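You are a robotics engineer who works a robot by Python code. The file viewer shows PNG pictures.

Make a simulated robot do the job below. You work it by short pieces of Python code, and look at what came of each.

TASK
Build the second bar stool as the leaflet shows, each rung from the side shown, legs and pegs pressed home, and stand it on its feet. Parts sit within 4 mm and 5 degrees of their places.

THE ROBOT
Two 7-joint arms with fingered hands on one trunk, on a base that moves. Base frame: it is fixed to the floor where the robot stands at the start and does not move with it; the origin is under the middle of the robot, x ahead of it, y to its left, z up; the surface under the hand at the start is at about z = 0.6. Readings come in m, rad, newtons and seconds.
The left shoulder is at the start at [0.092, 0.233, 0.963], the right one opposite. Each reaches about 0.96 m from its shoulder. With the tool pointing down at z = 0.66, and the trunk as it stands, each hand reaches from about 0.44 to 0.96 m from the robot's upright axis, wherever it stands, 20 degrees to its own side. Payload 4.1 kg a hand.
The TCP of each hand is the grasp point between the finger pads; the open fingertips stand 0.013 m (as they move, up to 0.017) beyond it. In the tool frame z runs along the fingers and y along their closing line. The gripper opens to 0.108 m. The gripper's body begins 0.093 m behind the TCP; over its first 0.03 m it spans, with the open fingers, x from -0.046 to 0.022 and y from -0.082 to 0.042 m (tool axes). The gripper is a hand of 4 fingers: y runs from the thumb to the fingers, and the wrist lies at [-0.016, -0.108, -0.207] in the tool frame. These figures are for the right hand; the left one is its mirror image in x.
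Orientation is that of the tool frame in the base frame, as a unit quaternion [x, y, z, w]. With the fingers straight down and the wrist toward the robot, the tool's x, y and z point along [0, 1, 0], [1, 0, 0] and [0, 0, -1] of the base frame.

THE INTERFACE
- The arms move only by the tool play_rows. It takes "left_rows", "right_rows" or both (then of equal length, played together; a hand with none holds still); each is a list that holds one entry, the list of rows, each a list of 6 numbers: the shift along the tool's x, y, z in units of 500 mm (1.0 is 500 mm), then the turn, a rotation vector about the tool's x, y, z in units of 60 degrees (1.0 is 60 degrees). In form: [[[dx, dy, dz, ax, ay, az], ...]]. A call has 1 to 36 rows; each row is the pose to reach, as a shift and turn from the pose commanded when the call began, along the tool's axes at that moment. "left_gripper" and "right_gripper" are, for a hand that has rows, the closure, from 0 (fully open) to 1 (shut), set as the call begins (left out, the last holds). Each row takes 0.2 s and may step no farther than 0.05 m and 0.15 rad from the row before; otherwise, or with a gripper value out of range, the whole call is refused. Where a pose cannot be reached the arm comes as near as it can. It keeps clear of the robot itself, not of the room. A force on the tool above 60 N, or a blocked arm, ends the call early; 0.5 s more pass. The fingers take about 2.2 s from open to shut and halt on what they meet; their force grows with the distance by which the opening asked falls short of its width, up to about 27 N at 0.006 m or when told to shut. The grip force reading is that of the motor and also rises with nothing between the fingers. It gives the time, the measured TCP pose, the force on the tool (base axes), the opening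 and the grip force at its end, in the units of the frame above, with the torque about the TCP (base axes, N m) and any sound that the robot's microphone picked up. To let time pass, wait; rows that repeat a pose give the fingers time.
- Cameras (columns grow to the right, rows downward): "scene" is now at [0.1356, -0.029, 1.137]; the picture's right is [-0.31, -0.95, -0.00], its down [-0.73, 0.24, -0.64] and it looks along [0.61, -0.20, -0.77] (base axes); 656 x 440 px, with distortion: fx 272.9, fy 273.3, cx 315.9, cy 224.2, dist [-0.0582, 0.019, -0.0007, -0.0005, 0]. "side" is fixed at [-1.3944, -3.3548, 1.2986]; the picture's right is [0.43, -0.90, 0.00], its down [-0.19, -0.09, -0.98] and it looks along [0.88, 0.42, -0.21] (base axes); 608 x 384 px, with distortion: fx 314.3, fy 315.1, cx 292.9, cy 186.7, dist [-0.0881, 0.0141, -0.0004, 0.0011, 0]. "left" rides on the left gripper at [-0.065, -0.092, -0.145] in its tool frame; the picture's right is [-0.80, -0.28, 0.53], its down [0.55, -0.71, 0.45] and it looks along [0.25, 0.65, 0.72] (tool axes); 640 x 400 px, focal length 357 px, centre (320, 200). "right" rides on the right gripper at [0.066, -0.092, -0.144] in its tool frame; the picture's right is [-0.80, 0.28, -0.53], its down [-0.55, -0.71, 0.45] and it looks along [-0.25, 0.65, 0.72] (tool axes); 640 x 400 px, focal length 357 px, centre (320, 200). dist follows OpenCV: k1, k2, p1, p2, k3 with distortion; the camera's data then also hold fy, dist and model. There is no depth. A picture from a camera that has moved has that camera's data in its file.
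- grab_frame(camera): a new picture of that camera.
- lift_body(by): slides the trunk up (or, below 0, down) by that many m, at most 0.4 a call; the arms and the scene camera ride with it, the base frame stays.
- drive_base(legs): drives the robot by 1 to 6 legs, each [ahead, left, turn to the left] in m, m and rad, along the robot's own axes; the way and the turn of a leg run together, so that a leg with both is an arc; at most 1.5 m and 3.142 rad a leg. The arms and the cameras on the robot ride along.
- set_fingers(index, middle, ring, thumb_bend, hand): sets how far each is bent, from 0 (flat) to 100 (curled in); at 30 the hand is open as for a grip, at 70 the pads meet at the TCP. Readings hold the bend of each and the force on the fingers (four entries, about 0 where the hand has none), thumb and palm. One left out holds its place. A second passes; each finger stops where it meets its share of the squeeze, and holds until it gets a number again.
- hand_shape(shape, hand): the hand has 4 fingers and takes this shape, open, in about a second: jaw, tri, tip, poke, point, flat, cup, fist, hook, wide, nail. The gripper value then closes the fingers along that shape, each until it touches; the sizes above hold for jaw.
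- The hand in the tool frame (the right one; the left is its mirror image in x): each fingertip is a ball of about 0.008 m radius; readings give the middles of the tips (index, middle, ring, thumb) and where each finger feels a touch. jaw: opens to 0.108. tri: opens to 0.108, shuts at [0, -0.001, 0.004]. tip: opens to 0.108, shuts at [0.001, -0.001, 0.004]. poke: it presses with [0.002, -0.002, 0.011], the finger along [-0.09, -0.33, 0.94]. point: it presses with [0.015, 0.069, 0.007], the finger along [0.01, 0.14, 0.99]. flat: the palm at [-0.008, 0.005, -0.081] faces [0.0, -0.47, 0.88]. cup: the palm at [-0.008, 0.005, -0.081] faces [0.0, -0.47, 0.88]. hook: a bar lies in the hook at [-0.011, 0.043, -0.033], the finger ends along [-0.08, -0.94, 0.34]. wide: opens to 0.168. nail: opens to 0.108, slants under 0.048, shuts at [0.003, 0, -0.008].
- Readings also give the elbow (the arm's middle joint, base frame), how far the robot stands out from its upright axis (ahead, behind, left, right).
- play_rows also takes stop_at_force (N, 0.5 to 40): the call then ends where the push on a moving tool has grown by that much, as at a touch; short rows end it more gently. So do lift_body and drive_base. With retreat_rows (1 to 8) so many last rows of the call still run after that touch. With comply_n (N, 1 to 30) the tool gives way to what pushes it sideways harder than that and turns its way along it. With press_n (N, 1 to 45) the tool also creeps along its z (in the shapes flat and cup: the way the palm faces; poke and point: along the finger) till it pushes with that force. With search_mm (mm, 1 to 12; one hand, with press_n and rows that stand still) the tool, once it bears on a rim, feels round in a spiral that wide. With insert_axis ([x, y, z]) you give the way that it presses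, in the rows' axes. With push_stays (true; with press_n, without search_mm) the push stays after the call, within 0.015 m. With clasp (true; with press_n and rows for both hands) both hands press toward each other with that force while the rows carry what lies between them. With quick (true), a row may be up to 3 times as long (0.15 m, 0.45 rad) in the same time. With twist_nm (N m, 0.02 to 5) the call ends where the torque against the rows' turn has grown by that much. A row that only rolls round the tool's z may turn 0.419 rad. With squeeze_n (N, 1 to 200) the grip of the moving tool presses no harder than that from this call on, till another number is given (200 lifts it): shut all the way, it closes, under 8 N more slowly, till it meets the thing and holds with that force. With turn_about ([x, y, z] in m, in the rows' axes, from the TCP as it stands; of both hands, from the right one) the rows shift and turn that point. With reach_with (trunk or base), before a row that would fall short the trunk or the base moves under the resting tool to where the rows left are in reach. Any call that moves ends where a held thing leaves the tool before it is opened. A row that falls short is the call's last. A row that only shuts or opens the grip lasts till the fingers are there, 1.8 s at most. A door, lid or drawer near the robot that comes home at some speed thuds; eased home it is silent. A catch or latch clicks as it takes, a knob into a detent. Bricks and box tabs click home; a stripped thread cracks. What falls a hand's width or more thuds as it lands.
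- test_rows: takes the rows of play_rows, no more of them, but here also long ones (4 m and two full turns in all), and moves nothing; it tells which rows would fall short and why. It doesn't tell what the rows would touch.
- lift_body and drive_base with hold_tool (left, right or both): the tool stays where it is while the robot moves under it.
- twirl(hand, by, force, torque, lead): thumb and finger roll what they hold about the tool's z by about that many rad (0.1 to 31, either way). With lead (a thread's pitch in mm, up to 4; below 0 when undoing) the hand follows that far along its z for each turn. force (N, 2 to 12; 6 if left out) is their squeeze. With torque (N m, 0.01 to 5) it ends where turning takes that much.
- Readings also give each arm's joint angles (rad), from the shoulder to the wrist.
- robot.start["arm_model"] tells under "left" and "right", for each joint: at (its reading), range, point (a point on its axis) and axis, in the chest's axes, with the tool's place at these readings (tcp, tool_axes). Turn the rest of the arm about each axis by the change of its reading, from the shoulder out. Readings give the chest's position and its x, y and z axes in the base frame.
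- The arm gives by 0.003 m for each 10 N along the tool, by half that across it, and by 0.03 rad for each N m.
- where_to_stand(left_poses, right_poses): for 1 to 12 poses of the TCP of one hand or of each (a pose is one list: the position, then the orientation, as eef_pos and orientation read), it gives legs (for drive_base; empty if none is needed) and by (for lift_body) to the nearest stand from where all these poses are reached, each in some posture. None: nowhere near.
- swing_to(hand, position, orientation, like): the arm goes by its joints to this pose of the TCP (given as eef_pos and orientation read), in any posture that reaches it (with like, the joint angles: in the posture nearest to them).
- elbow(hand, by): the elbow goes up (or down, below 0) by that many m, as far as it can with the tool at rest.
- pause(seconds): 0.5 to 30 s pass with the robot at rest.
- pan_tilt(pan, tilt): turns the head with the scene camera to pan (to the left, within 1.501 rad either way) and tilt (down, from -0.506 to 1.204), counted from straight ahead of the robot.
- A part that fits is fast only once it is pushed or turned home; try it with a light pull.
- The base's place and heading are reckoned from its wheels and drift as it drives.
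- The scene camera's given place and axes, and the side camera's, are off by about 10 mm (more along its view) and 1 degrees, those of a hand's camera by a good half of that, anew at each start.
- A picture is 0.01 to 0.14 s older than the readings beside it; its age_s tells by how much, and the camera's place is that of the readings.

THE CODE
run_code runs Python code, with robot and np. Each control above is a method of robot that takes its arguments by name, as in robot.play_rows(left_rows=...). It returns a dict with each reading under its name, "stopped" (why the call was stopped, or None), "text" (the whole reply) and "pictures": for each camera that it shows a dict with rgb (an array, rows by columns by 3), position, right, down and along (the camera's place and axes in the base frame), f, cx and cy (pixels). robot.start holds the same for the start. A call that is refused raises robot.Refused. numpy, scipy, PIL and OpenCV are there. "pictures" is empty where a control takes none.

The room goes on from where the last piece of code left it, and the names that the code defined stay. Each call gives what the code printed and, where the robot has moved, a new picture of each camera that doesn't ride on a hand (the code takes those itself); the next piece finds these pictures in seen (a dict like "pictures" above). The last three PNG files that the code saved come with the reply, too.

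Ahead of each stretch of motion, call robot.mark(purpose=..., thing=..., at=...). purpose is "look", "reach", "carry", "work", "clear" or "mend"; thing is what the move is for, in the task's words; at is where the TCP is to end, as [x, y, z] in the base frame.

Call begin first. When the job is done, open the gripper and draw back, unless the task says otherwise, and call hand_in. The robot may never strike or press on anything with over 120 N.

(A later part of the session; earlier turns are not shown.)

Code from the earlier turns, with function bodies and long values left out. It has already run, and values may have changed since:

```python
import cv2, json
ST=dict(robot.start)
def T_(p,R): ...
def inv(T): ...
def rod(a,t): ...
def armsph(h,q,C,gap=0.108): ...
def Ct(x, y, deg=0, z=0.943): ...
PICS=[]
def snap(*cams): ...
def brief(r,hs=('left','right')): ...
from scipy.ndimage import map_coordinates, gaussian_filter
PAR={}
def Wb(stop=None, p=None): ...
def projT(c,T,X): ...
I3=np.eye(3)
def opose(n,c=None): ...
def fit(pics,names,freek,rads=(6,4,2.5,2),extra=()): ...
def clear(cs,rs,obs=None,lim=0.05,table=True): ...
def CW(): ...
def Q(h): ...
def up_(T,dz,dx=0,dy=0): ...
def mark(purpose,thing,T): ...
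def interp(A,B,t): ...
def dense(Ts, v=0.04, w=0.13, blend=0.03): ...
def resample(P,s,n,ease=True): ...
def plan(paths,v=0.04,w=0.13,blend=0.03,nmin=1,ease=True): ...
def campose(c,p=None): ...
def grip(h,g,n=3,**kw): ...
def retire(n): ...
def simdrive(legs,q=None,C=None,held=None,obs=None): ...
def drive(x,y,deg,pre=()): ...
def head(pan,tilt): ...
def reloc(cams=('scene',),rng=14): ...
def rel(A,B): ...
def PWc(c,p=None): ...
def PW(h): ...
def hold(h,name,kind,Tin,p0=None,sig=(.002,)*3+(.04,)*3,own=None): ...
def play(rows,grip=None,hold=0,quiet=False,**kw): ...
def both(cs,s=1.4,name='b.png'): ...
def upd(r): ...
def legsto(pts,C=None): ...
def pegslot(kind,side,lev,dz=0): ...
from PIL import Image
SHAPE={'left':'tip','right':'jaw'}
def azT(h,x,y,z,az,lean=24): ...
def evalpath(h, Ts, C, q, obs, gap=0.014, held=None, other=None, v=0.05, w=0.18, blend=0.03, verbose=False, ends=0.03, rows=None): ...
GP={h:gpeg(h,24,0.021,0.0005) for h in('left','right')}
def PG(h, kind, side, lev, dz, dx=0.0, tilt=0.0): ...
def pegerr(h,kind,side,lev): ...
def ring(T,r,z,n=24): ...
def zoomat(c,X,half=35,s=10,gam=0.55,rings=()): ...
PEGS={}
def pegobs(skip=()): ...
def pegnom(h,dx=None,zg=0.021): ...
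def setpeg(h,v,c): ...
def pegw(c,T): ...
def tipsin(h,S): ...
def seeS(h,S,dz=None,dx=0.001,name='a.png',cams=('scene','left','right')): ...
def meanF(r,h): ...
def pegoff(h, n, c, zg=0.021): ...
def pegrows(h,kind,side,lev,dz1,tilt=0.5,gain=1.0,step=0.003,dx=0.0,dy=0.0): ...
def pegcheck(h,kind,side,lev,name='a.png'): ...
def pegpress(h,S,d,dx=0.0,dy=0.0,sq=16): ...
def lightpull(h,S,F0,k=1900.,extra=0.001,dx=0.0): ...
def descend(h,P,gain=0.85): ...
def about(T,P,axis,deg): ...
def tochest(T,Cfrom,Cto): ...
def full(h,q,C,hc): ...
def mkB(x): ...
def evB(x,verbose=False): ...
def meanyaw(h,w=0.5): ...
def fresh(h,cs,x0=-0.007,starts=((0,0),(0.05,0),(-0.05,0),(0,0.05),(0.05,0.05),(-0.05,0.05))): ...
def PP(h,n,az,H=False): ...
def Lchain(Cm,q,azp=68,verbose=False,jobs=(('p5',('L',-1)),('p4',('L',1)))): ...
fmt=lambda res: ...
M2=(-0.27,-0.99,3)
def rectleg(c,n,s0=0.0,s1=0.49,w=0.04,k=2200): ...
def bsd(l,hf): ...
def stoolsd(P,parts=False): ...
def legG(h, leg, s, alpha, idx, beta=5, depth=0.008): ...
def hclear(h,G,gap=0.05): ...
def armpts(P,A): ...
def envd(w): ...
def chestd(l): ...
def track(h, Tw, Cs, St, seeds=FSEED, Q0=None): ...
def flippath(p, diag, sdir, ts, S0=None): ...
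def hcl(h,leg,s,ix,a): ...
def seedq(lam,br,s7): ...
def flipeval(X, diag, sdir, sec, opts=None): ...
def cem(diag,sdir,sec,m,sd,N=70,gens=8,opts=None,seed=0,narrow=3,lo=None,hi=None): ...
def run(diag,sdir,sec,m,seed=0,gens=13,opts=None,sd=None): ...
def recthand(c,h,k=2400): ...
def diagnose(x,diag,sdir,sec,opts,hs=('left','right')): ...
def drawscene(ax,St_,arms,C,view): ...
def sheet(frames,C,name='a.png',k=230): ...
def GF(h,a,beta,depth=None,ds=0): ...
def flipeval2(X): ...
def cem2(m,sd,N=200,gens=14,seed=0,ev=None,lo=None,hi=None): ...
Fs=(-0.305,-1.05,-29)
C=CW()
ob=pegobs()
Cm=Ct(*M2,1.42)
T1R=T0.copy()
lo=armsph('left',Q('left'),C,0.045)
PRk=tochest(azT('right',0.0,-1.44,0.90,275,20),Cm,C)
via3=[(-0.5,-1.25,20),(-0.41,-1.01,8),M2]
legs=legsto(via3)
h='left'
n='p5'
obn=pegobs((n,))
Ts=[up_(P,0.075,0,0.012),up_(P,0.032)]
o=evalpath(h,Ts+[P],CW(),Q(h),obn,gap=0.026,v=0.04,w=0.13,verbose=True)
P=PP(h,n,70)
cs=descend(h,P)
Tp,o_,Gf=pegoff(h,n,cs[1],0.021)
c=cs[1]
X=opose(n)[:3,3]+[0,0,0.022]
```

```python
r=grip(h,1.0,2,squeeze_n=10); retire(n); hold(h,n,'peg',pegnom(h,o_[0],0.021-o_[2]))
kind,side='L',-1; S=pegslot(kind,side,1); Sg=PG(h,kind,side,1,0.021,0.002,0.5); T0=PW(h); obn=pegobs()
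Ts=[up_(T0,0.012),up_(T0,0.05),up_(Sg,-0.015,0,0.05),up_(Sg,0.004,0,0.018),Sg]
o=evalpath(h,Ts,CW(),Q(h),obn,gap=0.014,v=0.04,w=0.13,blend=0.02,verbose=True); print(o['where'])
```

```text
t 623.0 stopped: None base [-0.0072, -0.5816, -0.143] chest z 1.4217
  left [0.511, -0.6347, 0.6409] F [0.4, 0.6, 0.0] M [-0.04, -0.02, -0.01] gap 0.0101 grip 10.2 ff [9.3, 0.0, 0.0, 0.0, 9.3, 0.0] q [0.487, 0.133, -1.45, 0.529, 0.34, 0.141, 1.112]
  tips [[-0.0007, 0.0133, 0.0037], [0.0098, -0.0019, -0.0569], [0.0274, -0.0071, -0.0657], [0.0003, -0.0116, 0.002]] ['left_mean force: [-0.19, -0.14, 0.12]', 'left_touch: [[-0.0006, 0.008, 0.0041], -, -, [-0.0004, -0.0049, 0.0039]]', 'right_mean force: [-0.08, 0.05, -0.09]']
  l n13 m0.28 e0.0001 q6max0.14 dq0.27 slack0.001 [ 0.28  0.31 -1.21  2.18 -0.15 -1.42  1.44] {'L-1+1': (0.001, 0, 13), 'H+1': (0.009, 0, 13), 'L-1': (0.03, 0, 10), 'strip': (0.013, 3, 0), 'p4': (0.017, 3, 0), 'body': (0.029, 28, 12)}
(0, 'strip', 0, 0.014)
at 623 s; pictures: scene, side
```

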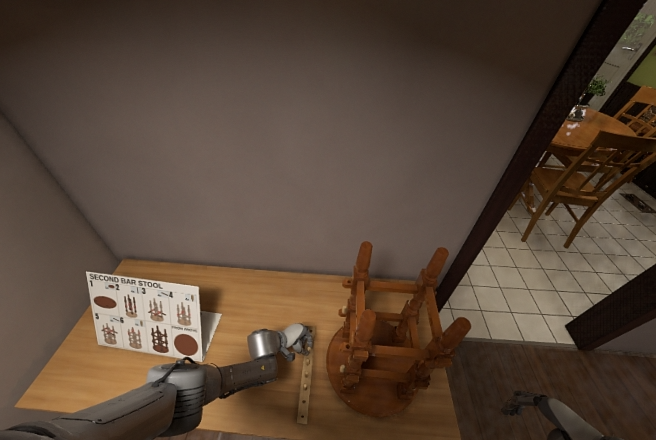

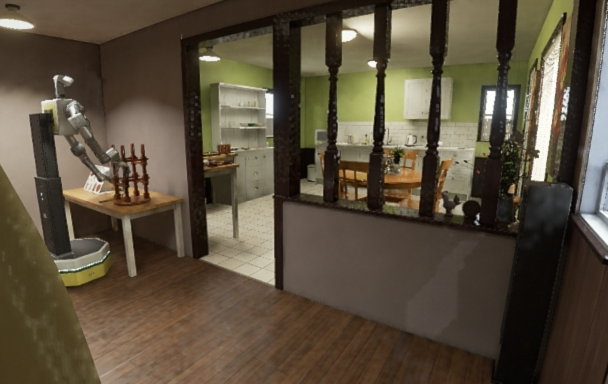

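```python
def pegcarry(h,kind,side,lev,mid=(),dxo=0.003,v=0.04,w=0.13,obs=None,go=True):
    S=pegslot(kind,side,lev); Sg=PG(h,kind,side,lev,0.021,dxo,0.5); T0=PW(h); out=S[:3,0]
    A=Sg.copy(); A[:3,3]+=out*0.018+[0,0,0.004]; B=Sg.copy(); B[:3,3]+=out*0.05+[0,0,-0.015]
    Ts=[up_(T0,0.05)]+(list(mid) if len(mid) else [B])+[A,Sg]
    D=dense([up_(T0,0.016)]+Ts,v,w,0.02); n=int(np.ceil(D[1][-1]+1.5)); rows=[up_(T0,0.006),up_(T0,0.016)]+resample(D[0],D[1],n,True)
    o=evalpath(h,None,CW(),Q(h),obs or pegobs(),gap=0.014,verbose=True,rows=rows)
    if go: assert o['slack']>-0.003 and o['e']<0.002 and o['dq']<0.45; mark('carry','peg',Sg); r=play({h:rows})
    return o
o=pegcarry(h,kind,side,1); cs,A=pegcheck(h,kind,side,1)
```

```text
l n14 m0.28 e0.0001 q6max0.14 dq0.26 slack-0.000 [ 0.29  0.32 -1.21  2.19 -0.15 -1.42  1.44] {'L-1+1': (0.002, 0, 14), 'H+1': (0.01, 0, 14), 'strip': (0.013, 3, 0), 'p4': (0.016, 3, 1), 'body': (0.03, 28, 13)}
t 626.3 stopped: None base [-0.0072, -0.5816, -0.143] chest z 1.4217
  left [0.3769, -0.7147, 1.0142] F [1.0, -0.6, 0.2] M [-0.01, 0.01, -0.01] gap 0.0125 grip 5.0 ff [4.2, 0.1, 0.1, 0.1, 4.1, 0.0] q [0.305, 0.339, -1.232, 2.201, -0.155, -1.421, 1.473]
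  err left [ 1.5 -0.4 -1.7  0.9  3.8  1. ]
[]
pics [(461, 'scene'), (462, 'left'), (463, 'right')]
median resid 0.32 px 2512
  pegfit left dx -2.8 dy 0.6 grip z 18.2 pivot -3.9 roll 1.2
  peg: tip [ 3.2  3.9 12.9] underside [ 2.5  3.7 23.9] tilt x,y [-3.5 -0.9]
  tips [[3.6, -10.4, 42.5], [4.8, 16.0, 42.0]] mid [ 4.2  2.8 42.2]
at 626 s; pictures: scene, side, a.png
```

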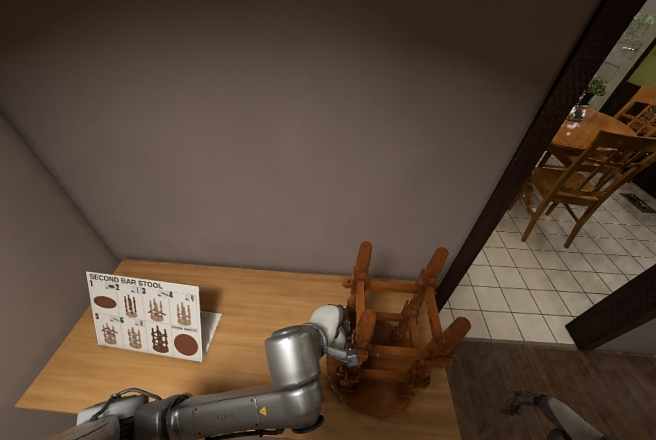

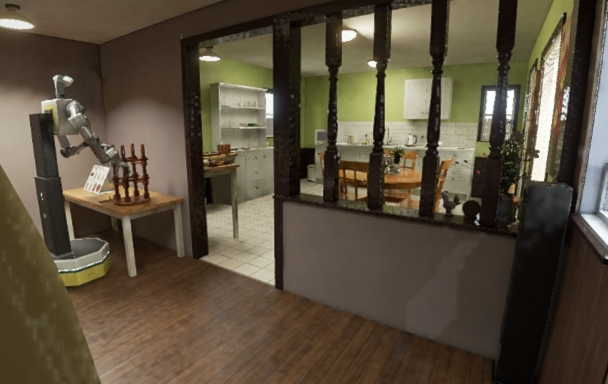

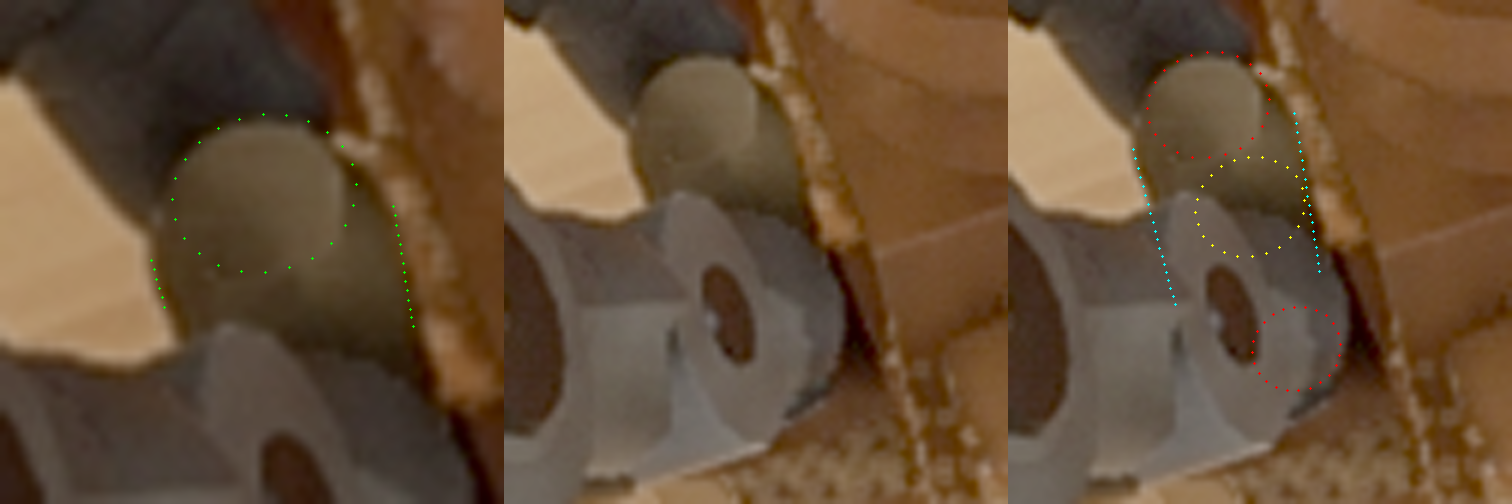

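```python
print(ST['left_touch'],ST['left_fingertips'],ST['left_bend']); G=pegnom(h)
for i in(367,363,364,362,361):
    c_=PICS[i]
    if c_['cam']=='left': print(i,c_['st'].get('left_touch'),c_['st']['left_fingertips'],c_['st']['left_gripper_force'])
print(PICS[366]['st'].get('left_touch'),PICS[366]['st']['left_fingertips'])
c=cs[1]; X=(PW(h)@np.array([0,0,0.004,1]))[:3]
def zc(c): 
    u=np.array([320,275]); I=c['rgb'][u[1]-50:u[1]+50,u[0]-45:u[0]+45]; return (255*(cv2.resize(I,None,fx=6,fy=6,interpolation=cv2.INTER_CUBIC)/255)**0.5).astype(np.uint8)
Image.fromarray(np.hstack([zc(PICS[460]),zc(c),zc(PICS[366])])).save('a.png')
```

```text
[[-0.0026, 0.0062, 0.0045], None, None, [-0.0008, -0.0058, 0.0047]] [[-0.0007, 0.0133, 0.0037], [0.0093, -0.0019, -0.063], [0.0275, -0.0061, -0.0711], [0.0004, -0.0131, 0.0036]] [66.0, 100.0, 100.0, 66.0]
  dx from touch -3.6
363 [[-0.0009, 0.0063, 0.0032], None, None, [-0.0016, -0.0072, 0.0032]] [[-0.0008, 0.0118, 0.0034], [0.0087, -0.0028, -0.0626], [0.0288, -0.0037, -0.0713], [0.0005, -0.0133, 0.0031]] 10.3
[[-0.0025, 0.008, 0.0052], None, None, [-0.0014, -0.0082, 0.004]] [[0.0, 0.0105, 0.0043], [0.0087, -0.0028, -0.0626], [0.0288, -0.0037, -0.0713], [0.0005, -0.0133, 0.0031]]
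at 626 s; pictures: a.png
```

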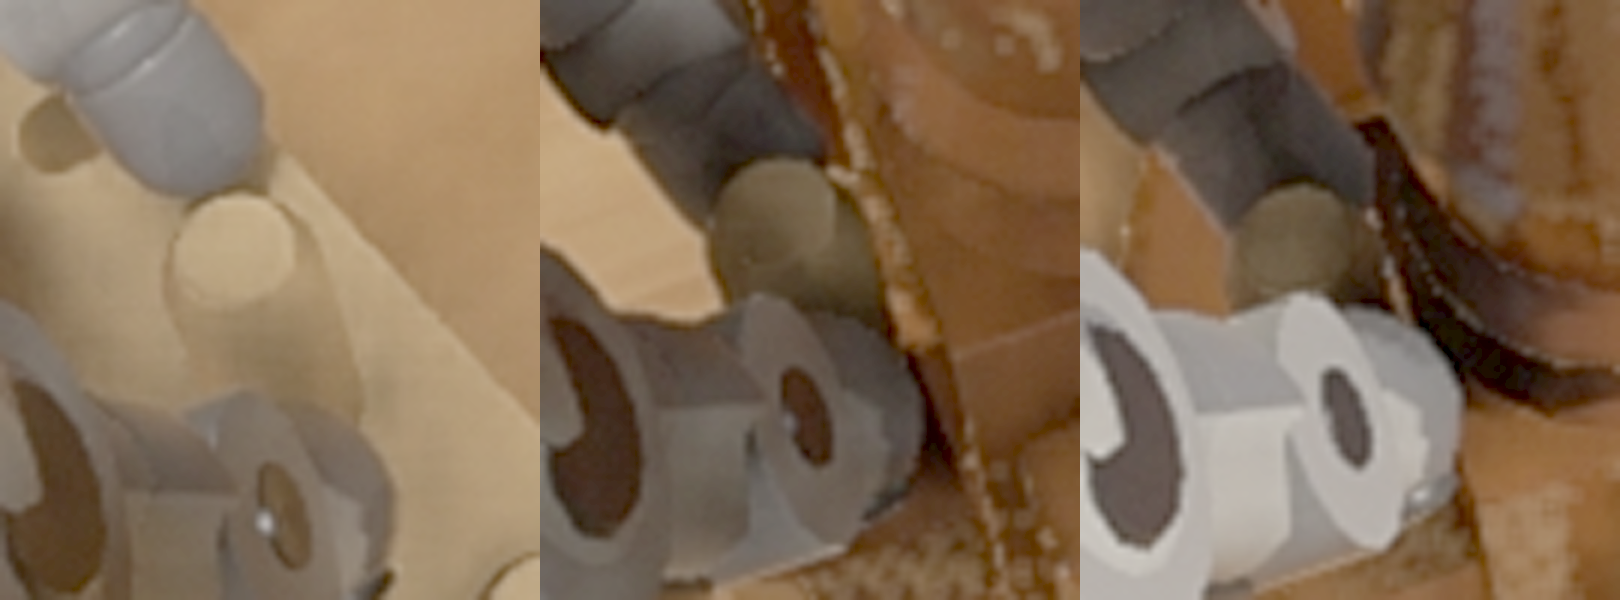

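```python
setpeg(h,(-2.6,0.3,19.5,-2.5),cs[1]); A=pegerr(h,kind,side,1)
rr=pegrows(h,kind,side,1,0.004,tilt=0.0,gain=0.9,dx=0.0,dy=-0.0006); mark('work','peg into the rung',rr[-1]); r=play({h:rr},stop_at_force=4.5)
print(ST['left_touch']); m=tipsin(h,S); cs,A=pegcheck(h,kind,side,1)
```

```text
peg: tip [ 2.7  2.9 11.7] underside [ 2.3  3.  22.6] tilt x,y [-2.1  0.3]
t 628.7 stopped: stopped in row 8 (left hand): the force on the tool changed by as much as was asked; the commanded pose now lies on the row's line, as far along as the tool got base [-0.0072, -0.5816, -0.143] chest z 1.4217
  left [0.3814, -0.715, 0.9952] F [0.8, 0.0, 1.4] M [0.01, -0.01, 0.01] gap 0.0088 grip 9.6 ff [8.1, 0.0, 0.1, 0.1, 8.3, 0.0] q [0.281, 0.354, -1.216, 2.157, -0.15, -1.33, 1.48]
  err left [-1.7 -2.  -0.8 -2.2 -3.2  2.8]
["stopped in row 8 (left hand): the force on the tool changed by as much as was asked; the commanded pose now lies on the row's line, as far along as the tool got"]
[[-0.0022, 0.0062, 0.0054], None, None, [-0.0008, -0.0056, 0.0039]]
  tips [[4.6, -14.5, 24.8], [5.3, 9.3, 24.5]] mid [ 4.9 -2.6 24.7]
pics [(464, 'scene'), (465, 'left'), (466, 'right')]
median resid 0.36 px 2462
  pegfit left dx -1.6 dy 0.3 grip z 17.9 pivot -10.1 roll -0.6
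  peg: tip [ 7.2 -2.1 -3.6] underside [ 5.6 -2.   7.3] tilt x,y [-8.   0.4]
  tips [[4.4, -14.0, 25.4], [5.0, 9.8, 25.1]] mid [ 4.7 -2.1 25.2]
at 629 s; pictures: scene, side, a.png
```

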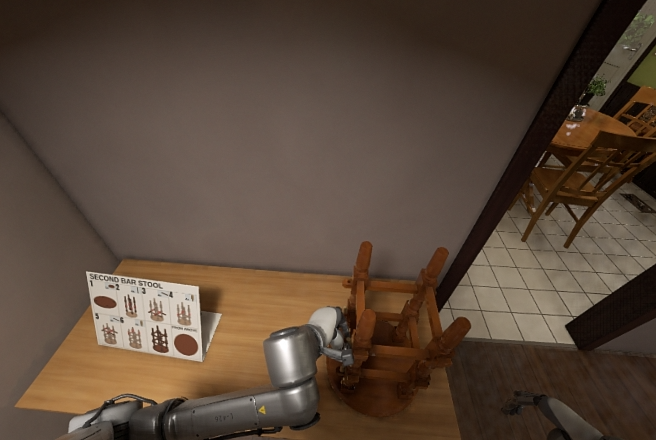

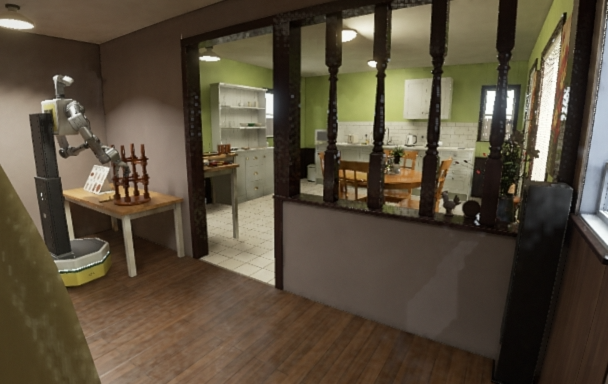

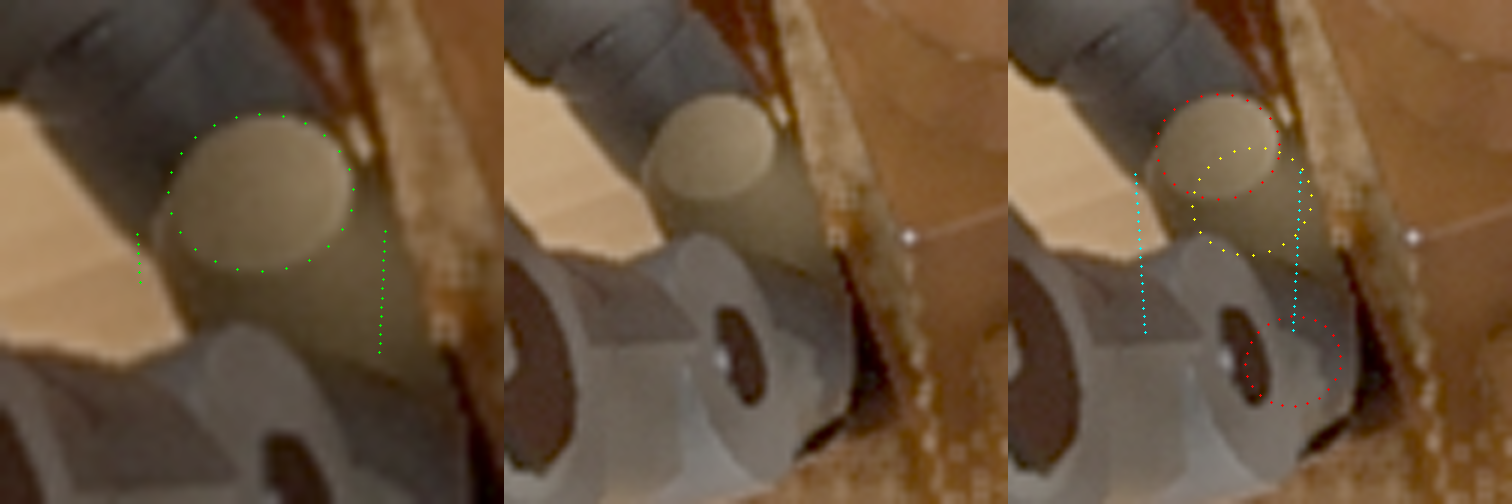

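```python
def pegscore(c,T,zlo=(0.016,0.022)):
    im=c.setdefault('_lg',np.log(gaussian_filter(c['rgb'].astype(float),(0.6,0.6,0))+12)); Tc=campose(c)
    cl=(Tc[:3,3]-T[:3,3])@T[:3,:3]; a=np.arctan2(cl[1],cl[0]); d=np.hypot(*cl[:2]); X=[];D=[];W=[]
    for b in np.linspace(0,2*np.pi,24,endpoint=False): X.append([.005*np.cos(b),.005*np.sin(b),0.0304]); D.append([-np.sin(b),np.cos(b),0]); W.append(0.7)
    for sg in(1,-1):
        b=a+sg*np.arccos(0.0068/d); n=np.array([np.cos(b),np.sin(b),0]); z0=zlo[0] if n[0]<0 else zlo[1]
        for z in np.arange(z0,0.0271,0.001): X.append(n*0.0068+[0,0,z]); D.append([0,0,1]); W.append(1.0)
    X=np.array(X)@T[:3,:3].T+T[:3,3]; D=np.array(D)@T[:3,:3].T; u=projT(c,Tc,X); du=projT(c,Tc,X+D*1e-4)-u; du/=np.linalg.norm(du,axis=1,keepdims=True); n=np.c_[-du[:,1],du[:,0]]
    f=lambda s:np.stack([map_coordinates(im[...,k],[(u+s*n)[:,1],(u+s*n)[:,0]],order=1) for k in range(3)],1)
    return (np.array(W)*np.sqrt(np.minimum(np.linalg.norm(f(0.7)-f(-0.7),axis=1),0.6))).sum()*6
def holefit(h,S,c,name='a.png'):
    tips=np.array(c['st'][h+'_fingertips']); tp=np.array([(inv(S)@PWc(c)@np.r_[t,1])[:3] for t in tips[[0,3]]]).mean(0)
    def TT(v): return S@T_([v[0],v[1],0],rod([0,1,0],v[3])@rod([1,0,0],v[4]))@T_([0,0,v[2]],I3)
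    m=np.array([0,0,0.005,0,0.]); sg=np.array([.0007,.0007,.004,.08,.06])
    def sc(v):
        T=TT(v); l=inv(T)@S@np.r_[tp,1]; return pegscore(c,T)-0.5*(((v-m)/sg)**2).sum()-0.5*(l[1]/0.0005)**2-0.5*((l[2]-0.0205)/0.002)**2-0.5*((l[0]-0.0015)/0.0012)**2
    rs=np.random.RandomState(0); pop=[(sc(m),m)]
    for i in range(700): v=m+sg*rs.randn(5); pop.append((sc(v),v))
    for s_ in(.4,.2,.1,.05):
        pop.sort(key=lambda x:-x[0]); pop=pop[:8]
        for i in range(200): v=pop[i%8][1]+sg*s_*rs.randn(5); pop.append((sc(v),v))
    v=max(pop,key=lambda x:x[0])[1]; T=TT(v); l=inv(T)@S@np.r_[tp,1]
    print('  holefit: at hole',(v[:2]*1000).round(1),'dz %.1f tilt out %.1f side %.1f'%(v[2]*1000,np.degrees(v[3]),np.degrees(v[4])),'pinch in peg frame',(l[:3]*1000).round(1))
    X=S[:3,3]+[0,0,0.022]; Image.fromarray(np.hstack([zoomat(c,X,44,7,0.5),zoomat(c,X,44,7,0.5,pegw(c,T)+[(ring(S,.0045,0),(255,0,0)),(ring(S,.005,0.0304),(255,255,0))])])).save(name); return T
Tpg=holefit(h,S,cs[1])
```

```text
holefit: at hole [-0.8 -1. ] dz 6.2 tilt out 3.5 side 2.1 pinch in peg frame [ 4.  -0.2 19.4]
at 629 s; pictures: a.png
```

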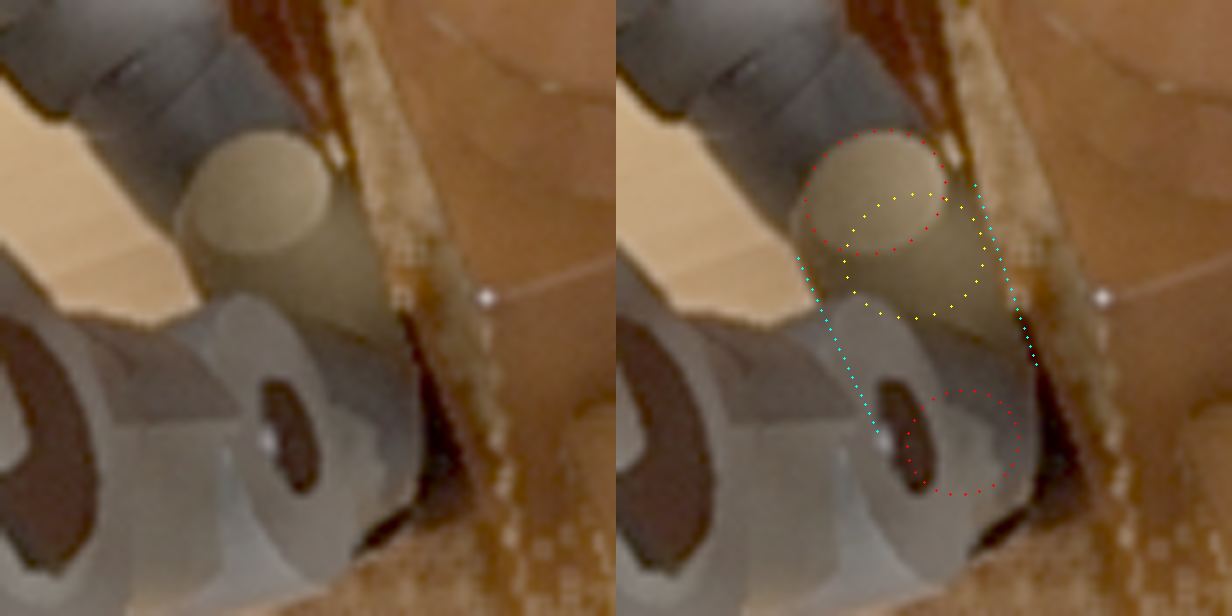

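```python
T0=PW(h); m=tipsin(h,S)
Tn=S@T_([0.0013,-0.0003,0.0062],I3)@GP[h]; Tn=about(Tn,(Tn@np.array([-0.001,-0.001,0.004,1]))[:3],S[:3,1],0.0)
print(rel(T0,Tn)); mark('mend','peg',Tn)
r=play({h:[T0,interp(T0,Tn,0.6),Tn]},{h:0.8})
cs,m=seeS(h,S,0.006,0.0); Tpg=holefit(h,S,cs[1],'b.png')
```

```text
tips [[4.4, -14.0, 25.4], [5.0, 9.8, 25.1]] mid [ 4.7 -2.1 25.2]
[-2.76 -0.34 -1.26 -0.25  2.09 -0.05]
t 630.6 stopped: None base [-0.0072, -0.5816, -0.143] chest z 1.4217
  left [0.381, -0.7169, 0.9982] F [0.6, -0.6, -0.7] M [-0.02, 0.01, 0.02] gap 0.0205 grip 0.0 ff [0.1, 0.0, 0.0, 0.0, 0.0, 0.1] q [0.295, 0.333, -1.227, 2.152, -0.161, -1.382, 1.47]
  err left [-0.8 -0.2 -0.1  1.1 -1.1 -4. ]
[]
pics [(467, 'scene'), (468, 'left'), (469, 'right')]
median resid 0.33 px 2490
  tips [[2.8, -19.3, 25.4], [4.0, 17.5, 26.6]] mid [ 3.4 -0.9 26. ]
  holefit: at hole [ 0.3 -0.2] dz 7.3 tilt out 2.4 side 2.0 pinch in peg frame [ 2.   0.1 18.8]
at 631 s; pictures: scene, side, a.png, b.png
```

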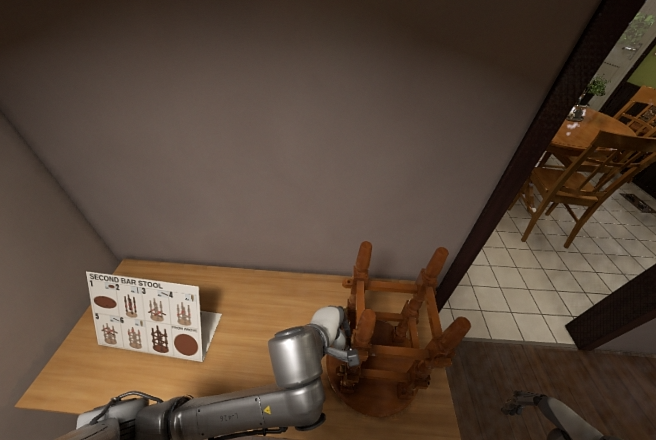

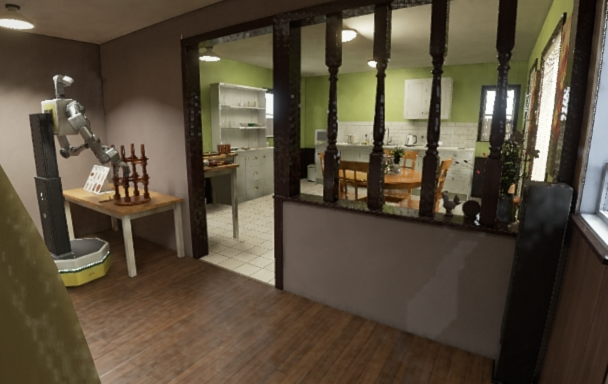

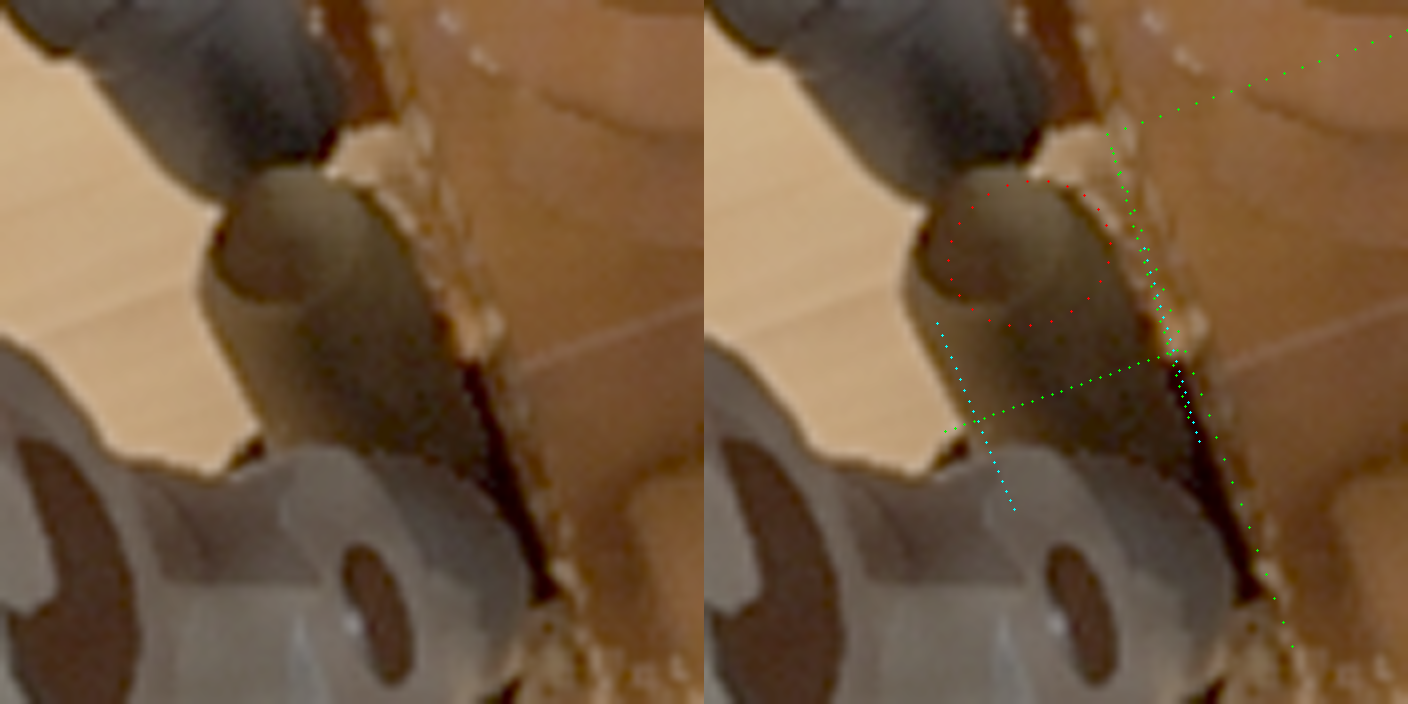

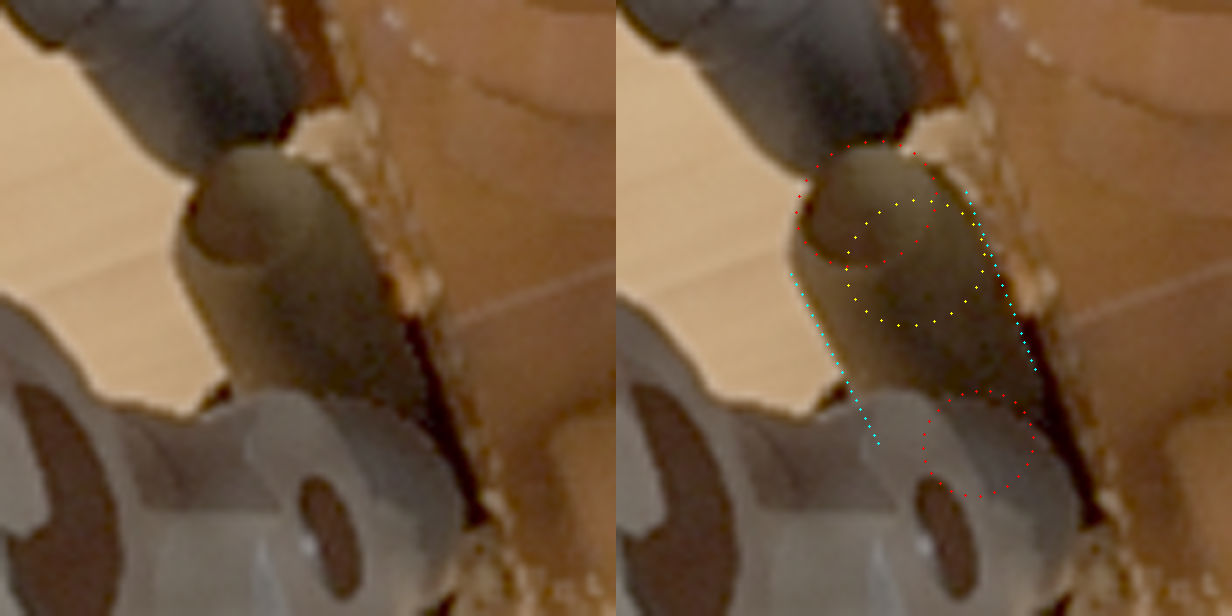

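```python
T0=PW(h); Tn=T0.copy(); Tn[:3,3]+=S[:3,:3]@np.array([-0.0022,0.0002,0.001])
r=play({h:[Tn]},quiet=True); cs,m=seeS(h,S,0.007,0.001)
if -0.0002<m[0]<0.002:
    r=grip(h,1.0,2,squeeze_n=10); cs=snap('scene',h); fit(cs,None,[],(3,2,2)); m=tipsin(h,S); Tpg=holefit(h,S,cs[1]); G=pegnom(h)
```

```text
pics [(470, 'scene'), (471, 'left'), (472, 'right')]
median resid 0.33 px 2490
  tips [[1.8, -19.6, 26.3], [3.1, 17.2, 27.6]] mid [ 2.5 -1.2 26.9]
at 631 s; pictures: scene, side, a.png
```

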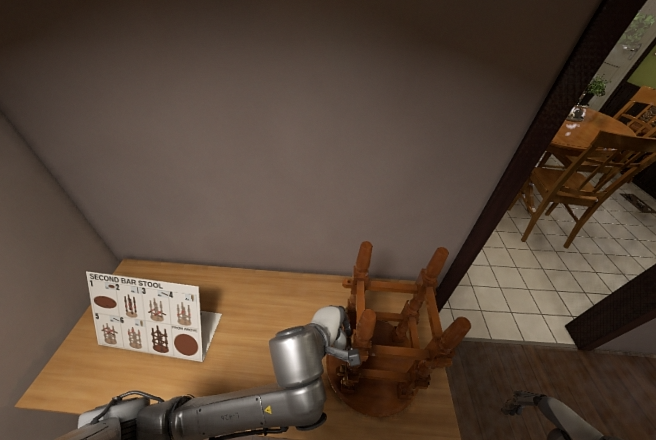

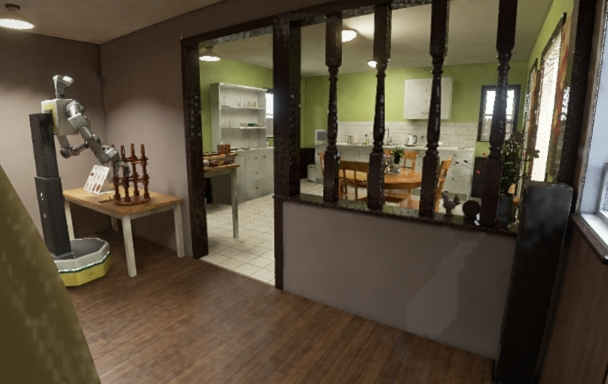

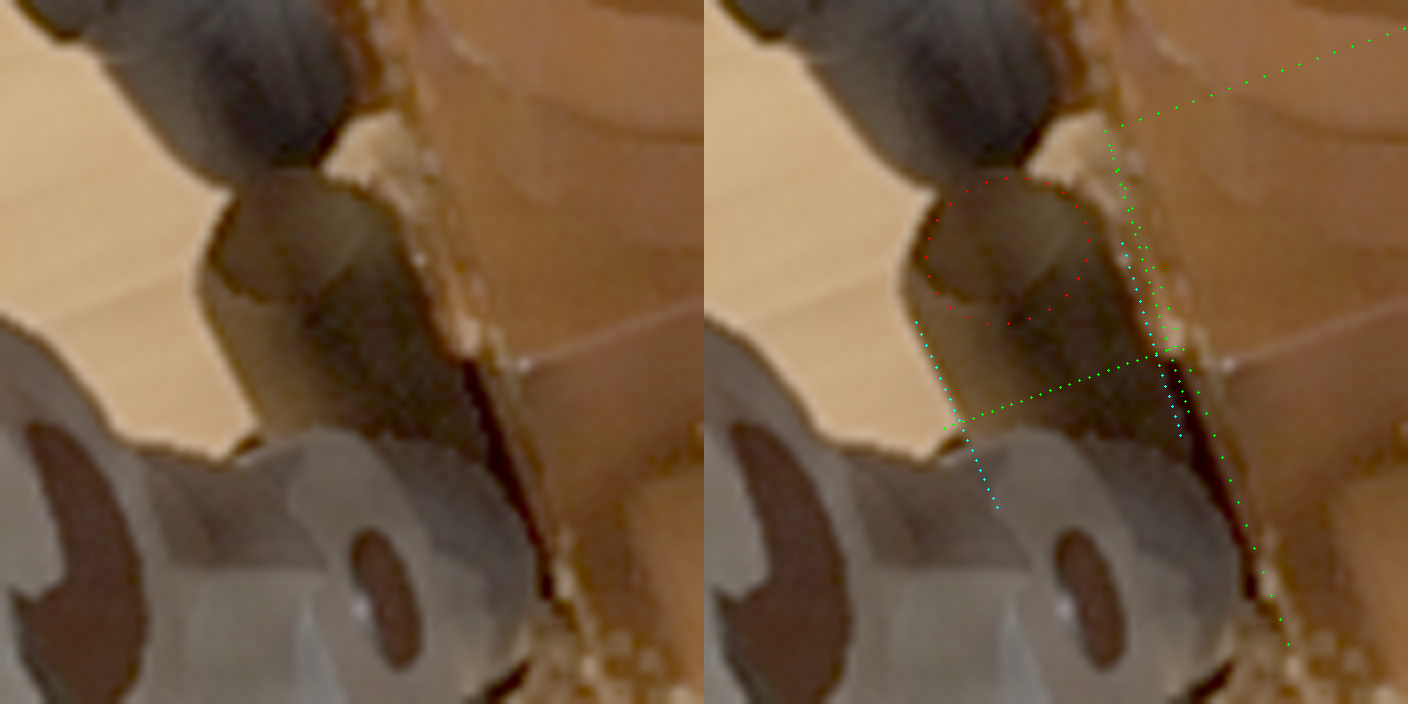

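```python
T0=PW(h); Tn=T0.copy(); Tn[:3,3]+=S[:3,:3]@np.array([-0.0015,0.0002,0.0])
r=play({h:[Tn,Tn,Tn]},{h:1.0},squeeze_n=10); cs=snap('scene',h); fit(cs,None,[],(3,2,2)); m=tipsin(h,S); Tpg=holefit(h,S,cs[1]); G=pegnom(h); print(ST['left_touch'])
```

```text
t 632.2 stopped: None base [-0.0072, -0.5816, -0.143] chest z 1.4217
  left [0.3799, -0.7206, 0.9984] F [0.9, 2.6, 0.1] M [0.02, -0.01, 0.0] gap 0.0092 grip 6.7 ff [9.0, 0.0, 0.1, 0.0, 8.1, 0.0] q [0.297, 0.323, -1.229, 2.149, -0.164, -1.389, 1.47]
  err left [ 0.1  1.3 -0.1 -1.2 -1.3 -2.7]
['left_mean force: [0.64, 1.28, 0.99]', 'right_mean force: [-0.09, -0.24, -0.01]']
pics [(473, 'scene'), (474, 'left')]
median resid 0.31 px 1705
  tips [[-1.8, -13.2, 27.4], [0.9, 11.7, 28.2]] mid [-0.4 -0.8 27.8]
  holefit: at hole [ 0.4 -0.2] dz 6.4 tilt out 2.3 side 1.4 pinch in peg frame [-2.   0.1 21.3]
  dx from touch -0.5
[[-0.0011, 0.0071, 0.0051], None, None, [-0.0004, -0.0087, 0.0031]]
at 632 s; pictures: scene, side, a.png
```

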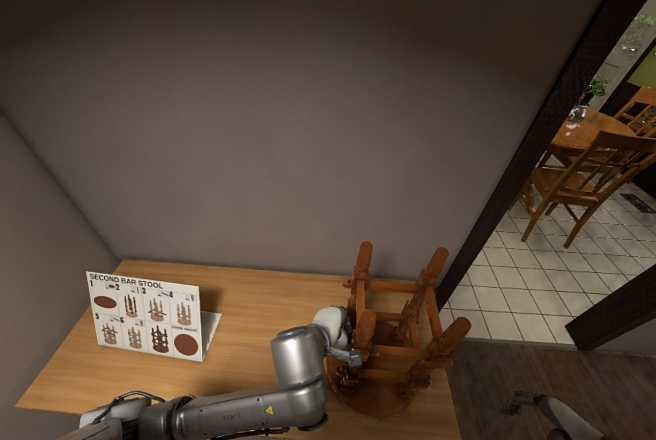

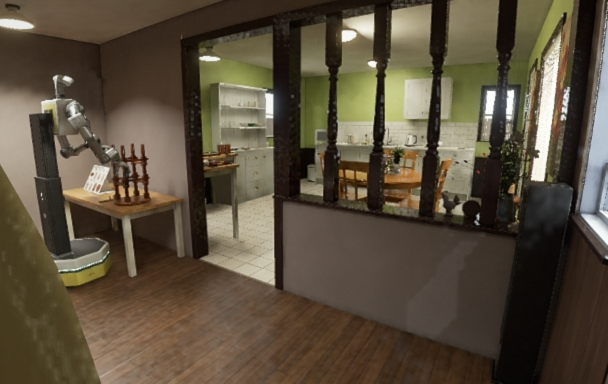

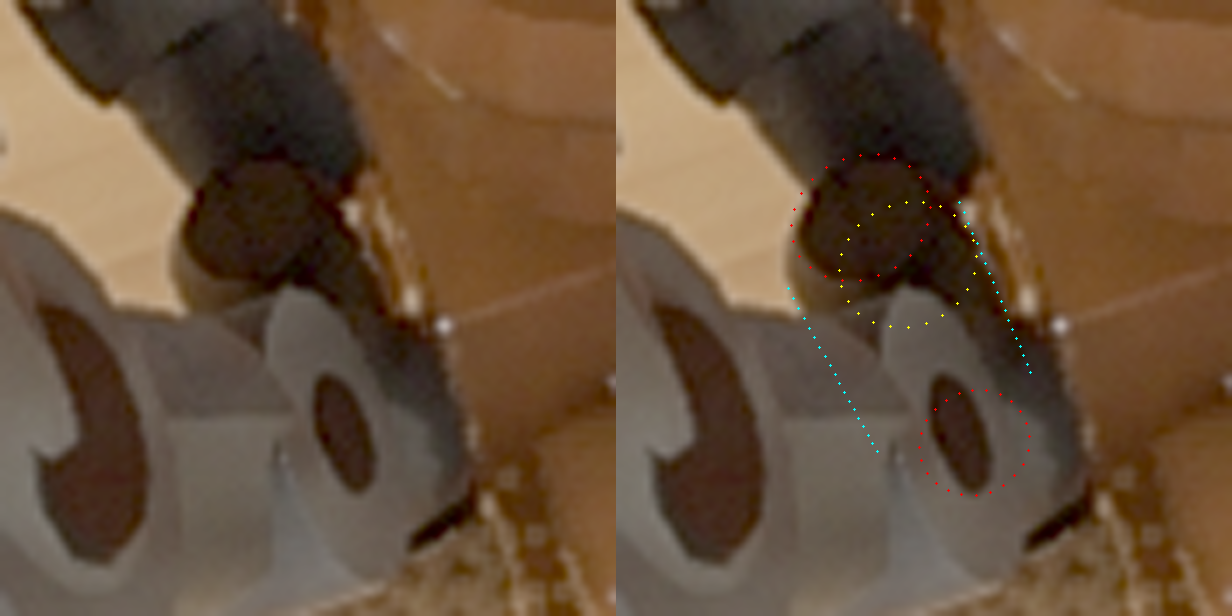

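```python
setpeg(h,(0.5,0,21.3,1.0),cs[1])
r,F=pegpress(h,S,0.011,dx=0.0013,dy=0.0004); print(ST['left_touch'])
cs=snap('scene',h); fit(cs,None,[],(3,2,2)); m=tipsin(h,S); Tpg=holefit(h,S,cs[1])
```

```text
t 634.3 stopped: None base [-0.0072, -0.5817, -0.143] chest z 1.4209
  left [0.3798, -0.7189, 0.9929] F [0.2, -0.9, 9.4] M [-0.02, -0.02, -0.02] gap 0.0087 grip 16.3 ff [18.3, 0.0, 0.1, 0.0, 16.8, 0.1] q [0.284, 0.33, -1.229, 2.136, -0.173, -1.358, 1.471]
  err left [-0.1  0.7 -5.7  6.   3.7 -0.5]
['left_mean force: [0.19, -1.37, 9.96]', 'right_mean force: [0.0, -0.2, -0.05]']
  F in peg frame [-1.3 -0.5 10. ]
[[-0.0006, 0.0062, 0.005], None, None, [0.0013, -0.0072, 0.0037]]
pics [(475, 'scene'), (476, 'left')]
median resid 0.29 px 1704
  tips [[-1.4, -12.4, 21.6], [0.9, 11.4, 21.5]] mid [-0.2 -0.5 21.6]
  holefit: at hole [ 0.1 -0.7] dz 2.6 tilt out 4.2 side -1.5 pinch in peg frame [-2.  -0.5 18.9]
at 634 s; pictures: scene, side, a.png
```

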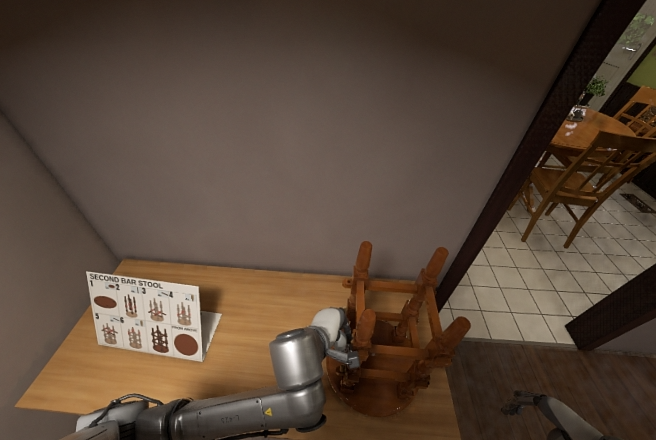

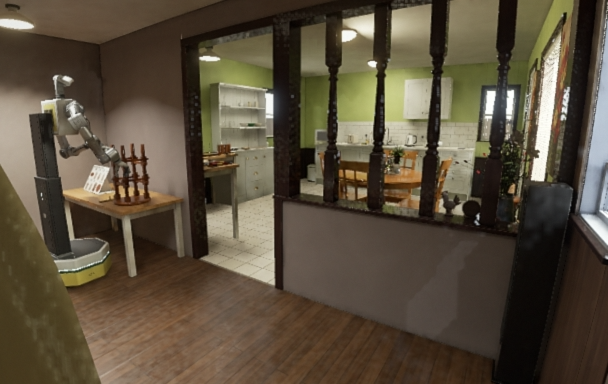

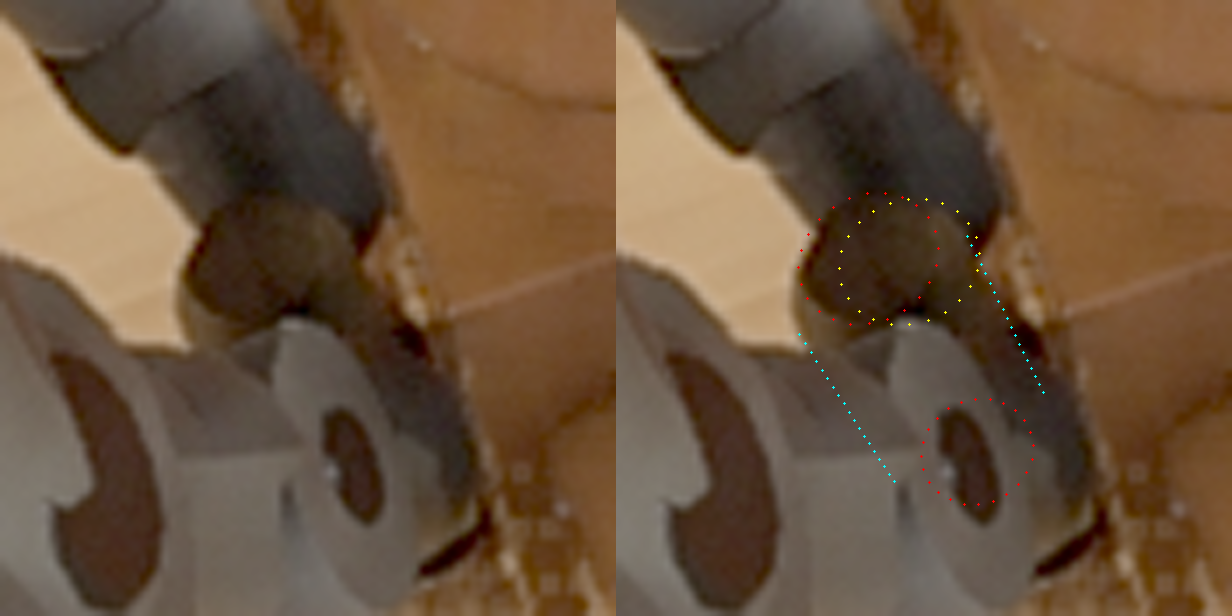

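```python
print([ (k,(PAR['d'+k]*1000).round(1)) for k in PEGS])
T0=PW(h); T1=up_(T0,-0.0025); T1[:3,3]+=S[:3,0]*(-0.0003); mark('work','peg home',T1)
r=play({h:[interp(T0,T1,0.5),T1]},hold=2); F=meanF(r,h); print((F@Wb()[:3,:3].T@S[:3,:3]).round(1),ST['left_touch'])
cs=snap('scene',h); fit(cs,None,[],(3,2,2)); m=tipsin(h,S); Tpg=holefit(h,S,cs[1])
```

```text
[('PL-0', array([-0.1, -0.3,  1.2])), ('PH-0', array([-0.5, -0. ,  0.9])), ('PL+0', array([ 0.4, -0. ,  0.2])), ('PH+0', array([-0.8,  0. ,  1.6]))]
t 635.6 stopped: None base [-0.0072, -0.5816, -0.143] chest z 1.4217
  left [0.3798, -0.7197, 0.9905] F [0.2, 1.6, 10.9] M [-0.02, -0.04, 0.02] gap 0.0087 grip 16.3 ff [19.6, 0.0, 0.0, 0.0, 16.9, 0.1] q [0.283, 0.328, -1.23, 2.129, -0.178, -1.354, 1.473]
  err left [-0.7  0.3 -0.7 -2.8 -0.9 -3.6]
['left_mean force: [0.53, 0.9, 10.96]', 'right_mean force: [-0.16, -0.12, -0.23]', 'heard: snap']
[ 1.  -0.3 11. ] [[-0.0005, 0.0065, 0.0055], None, None, [0.0009, -0.007, 0.0024]]
pics [(477, 'scene'), (478, 'left')]
median resid 0.30 px 1707
  tips [[-1.3, -12.3, 19.9], [1.0, 11.5, 19.8]] mid [-0.1 -0.4 19.9]
  holefit: at hole [ 1.1 -0.4] dz 0.6 tilt out 3.1 side -1.0 pinch in peg frame [-2.3 -0.3 19.1]
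at 636 s; pictures: scene, side, a.png
```

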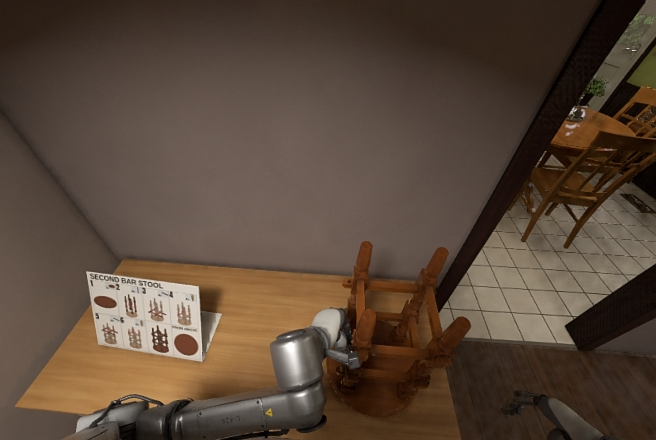

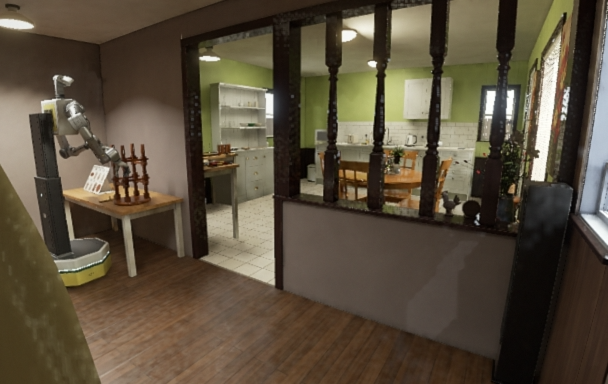

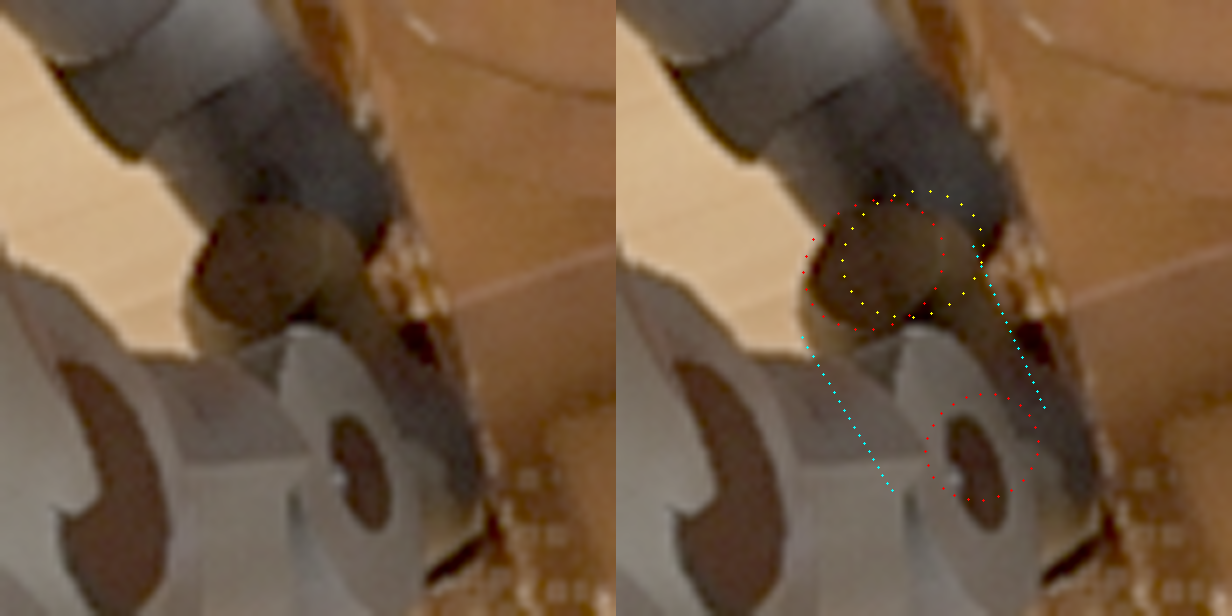

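```python
F2=lightpull(h,S,F[2],k=2200.,extra=0.0016,dx=0.0005); m=tipsin(h,S)
```

```text
pull: F [ 0.04 -0.03  1.89] []
  tips [[-1.9, -13.5, 20.8], [-0.1, 11.4, 20.5]] mid [-1.  -1.  20.6]
at 637 s; pictures: scene, side
```

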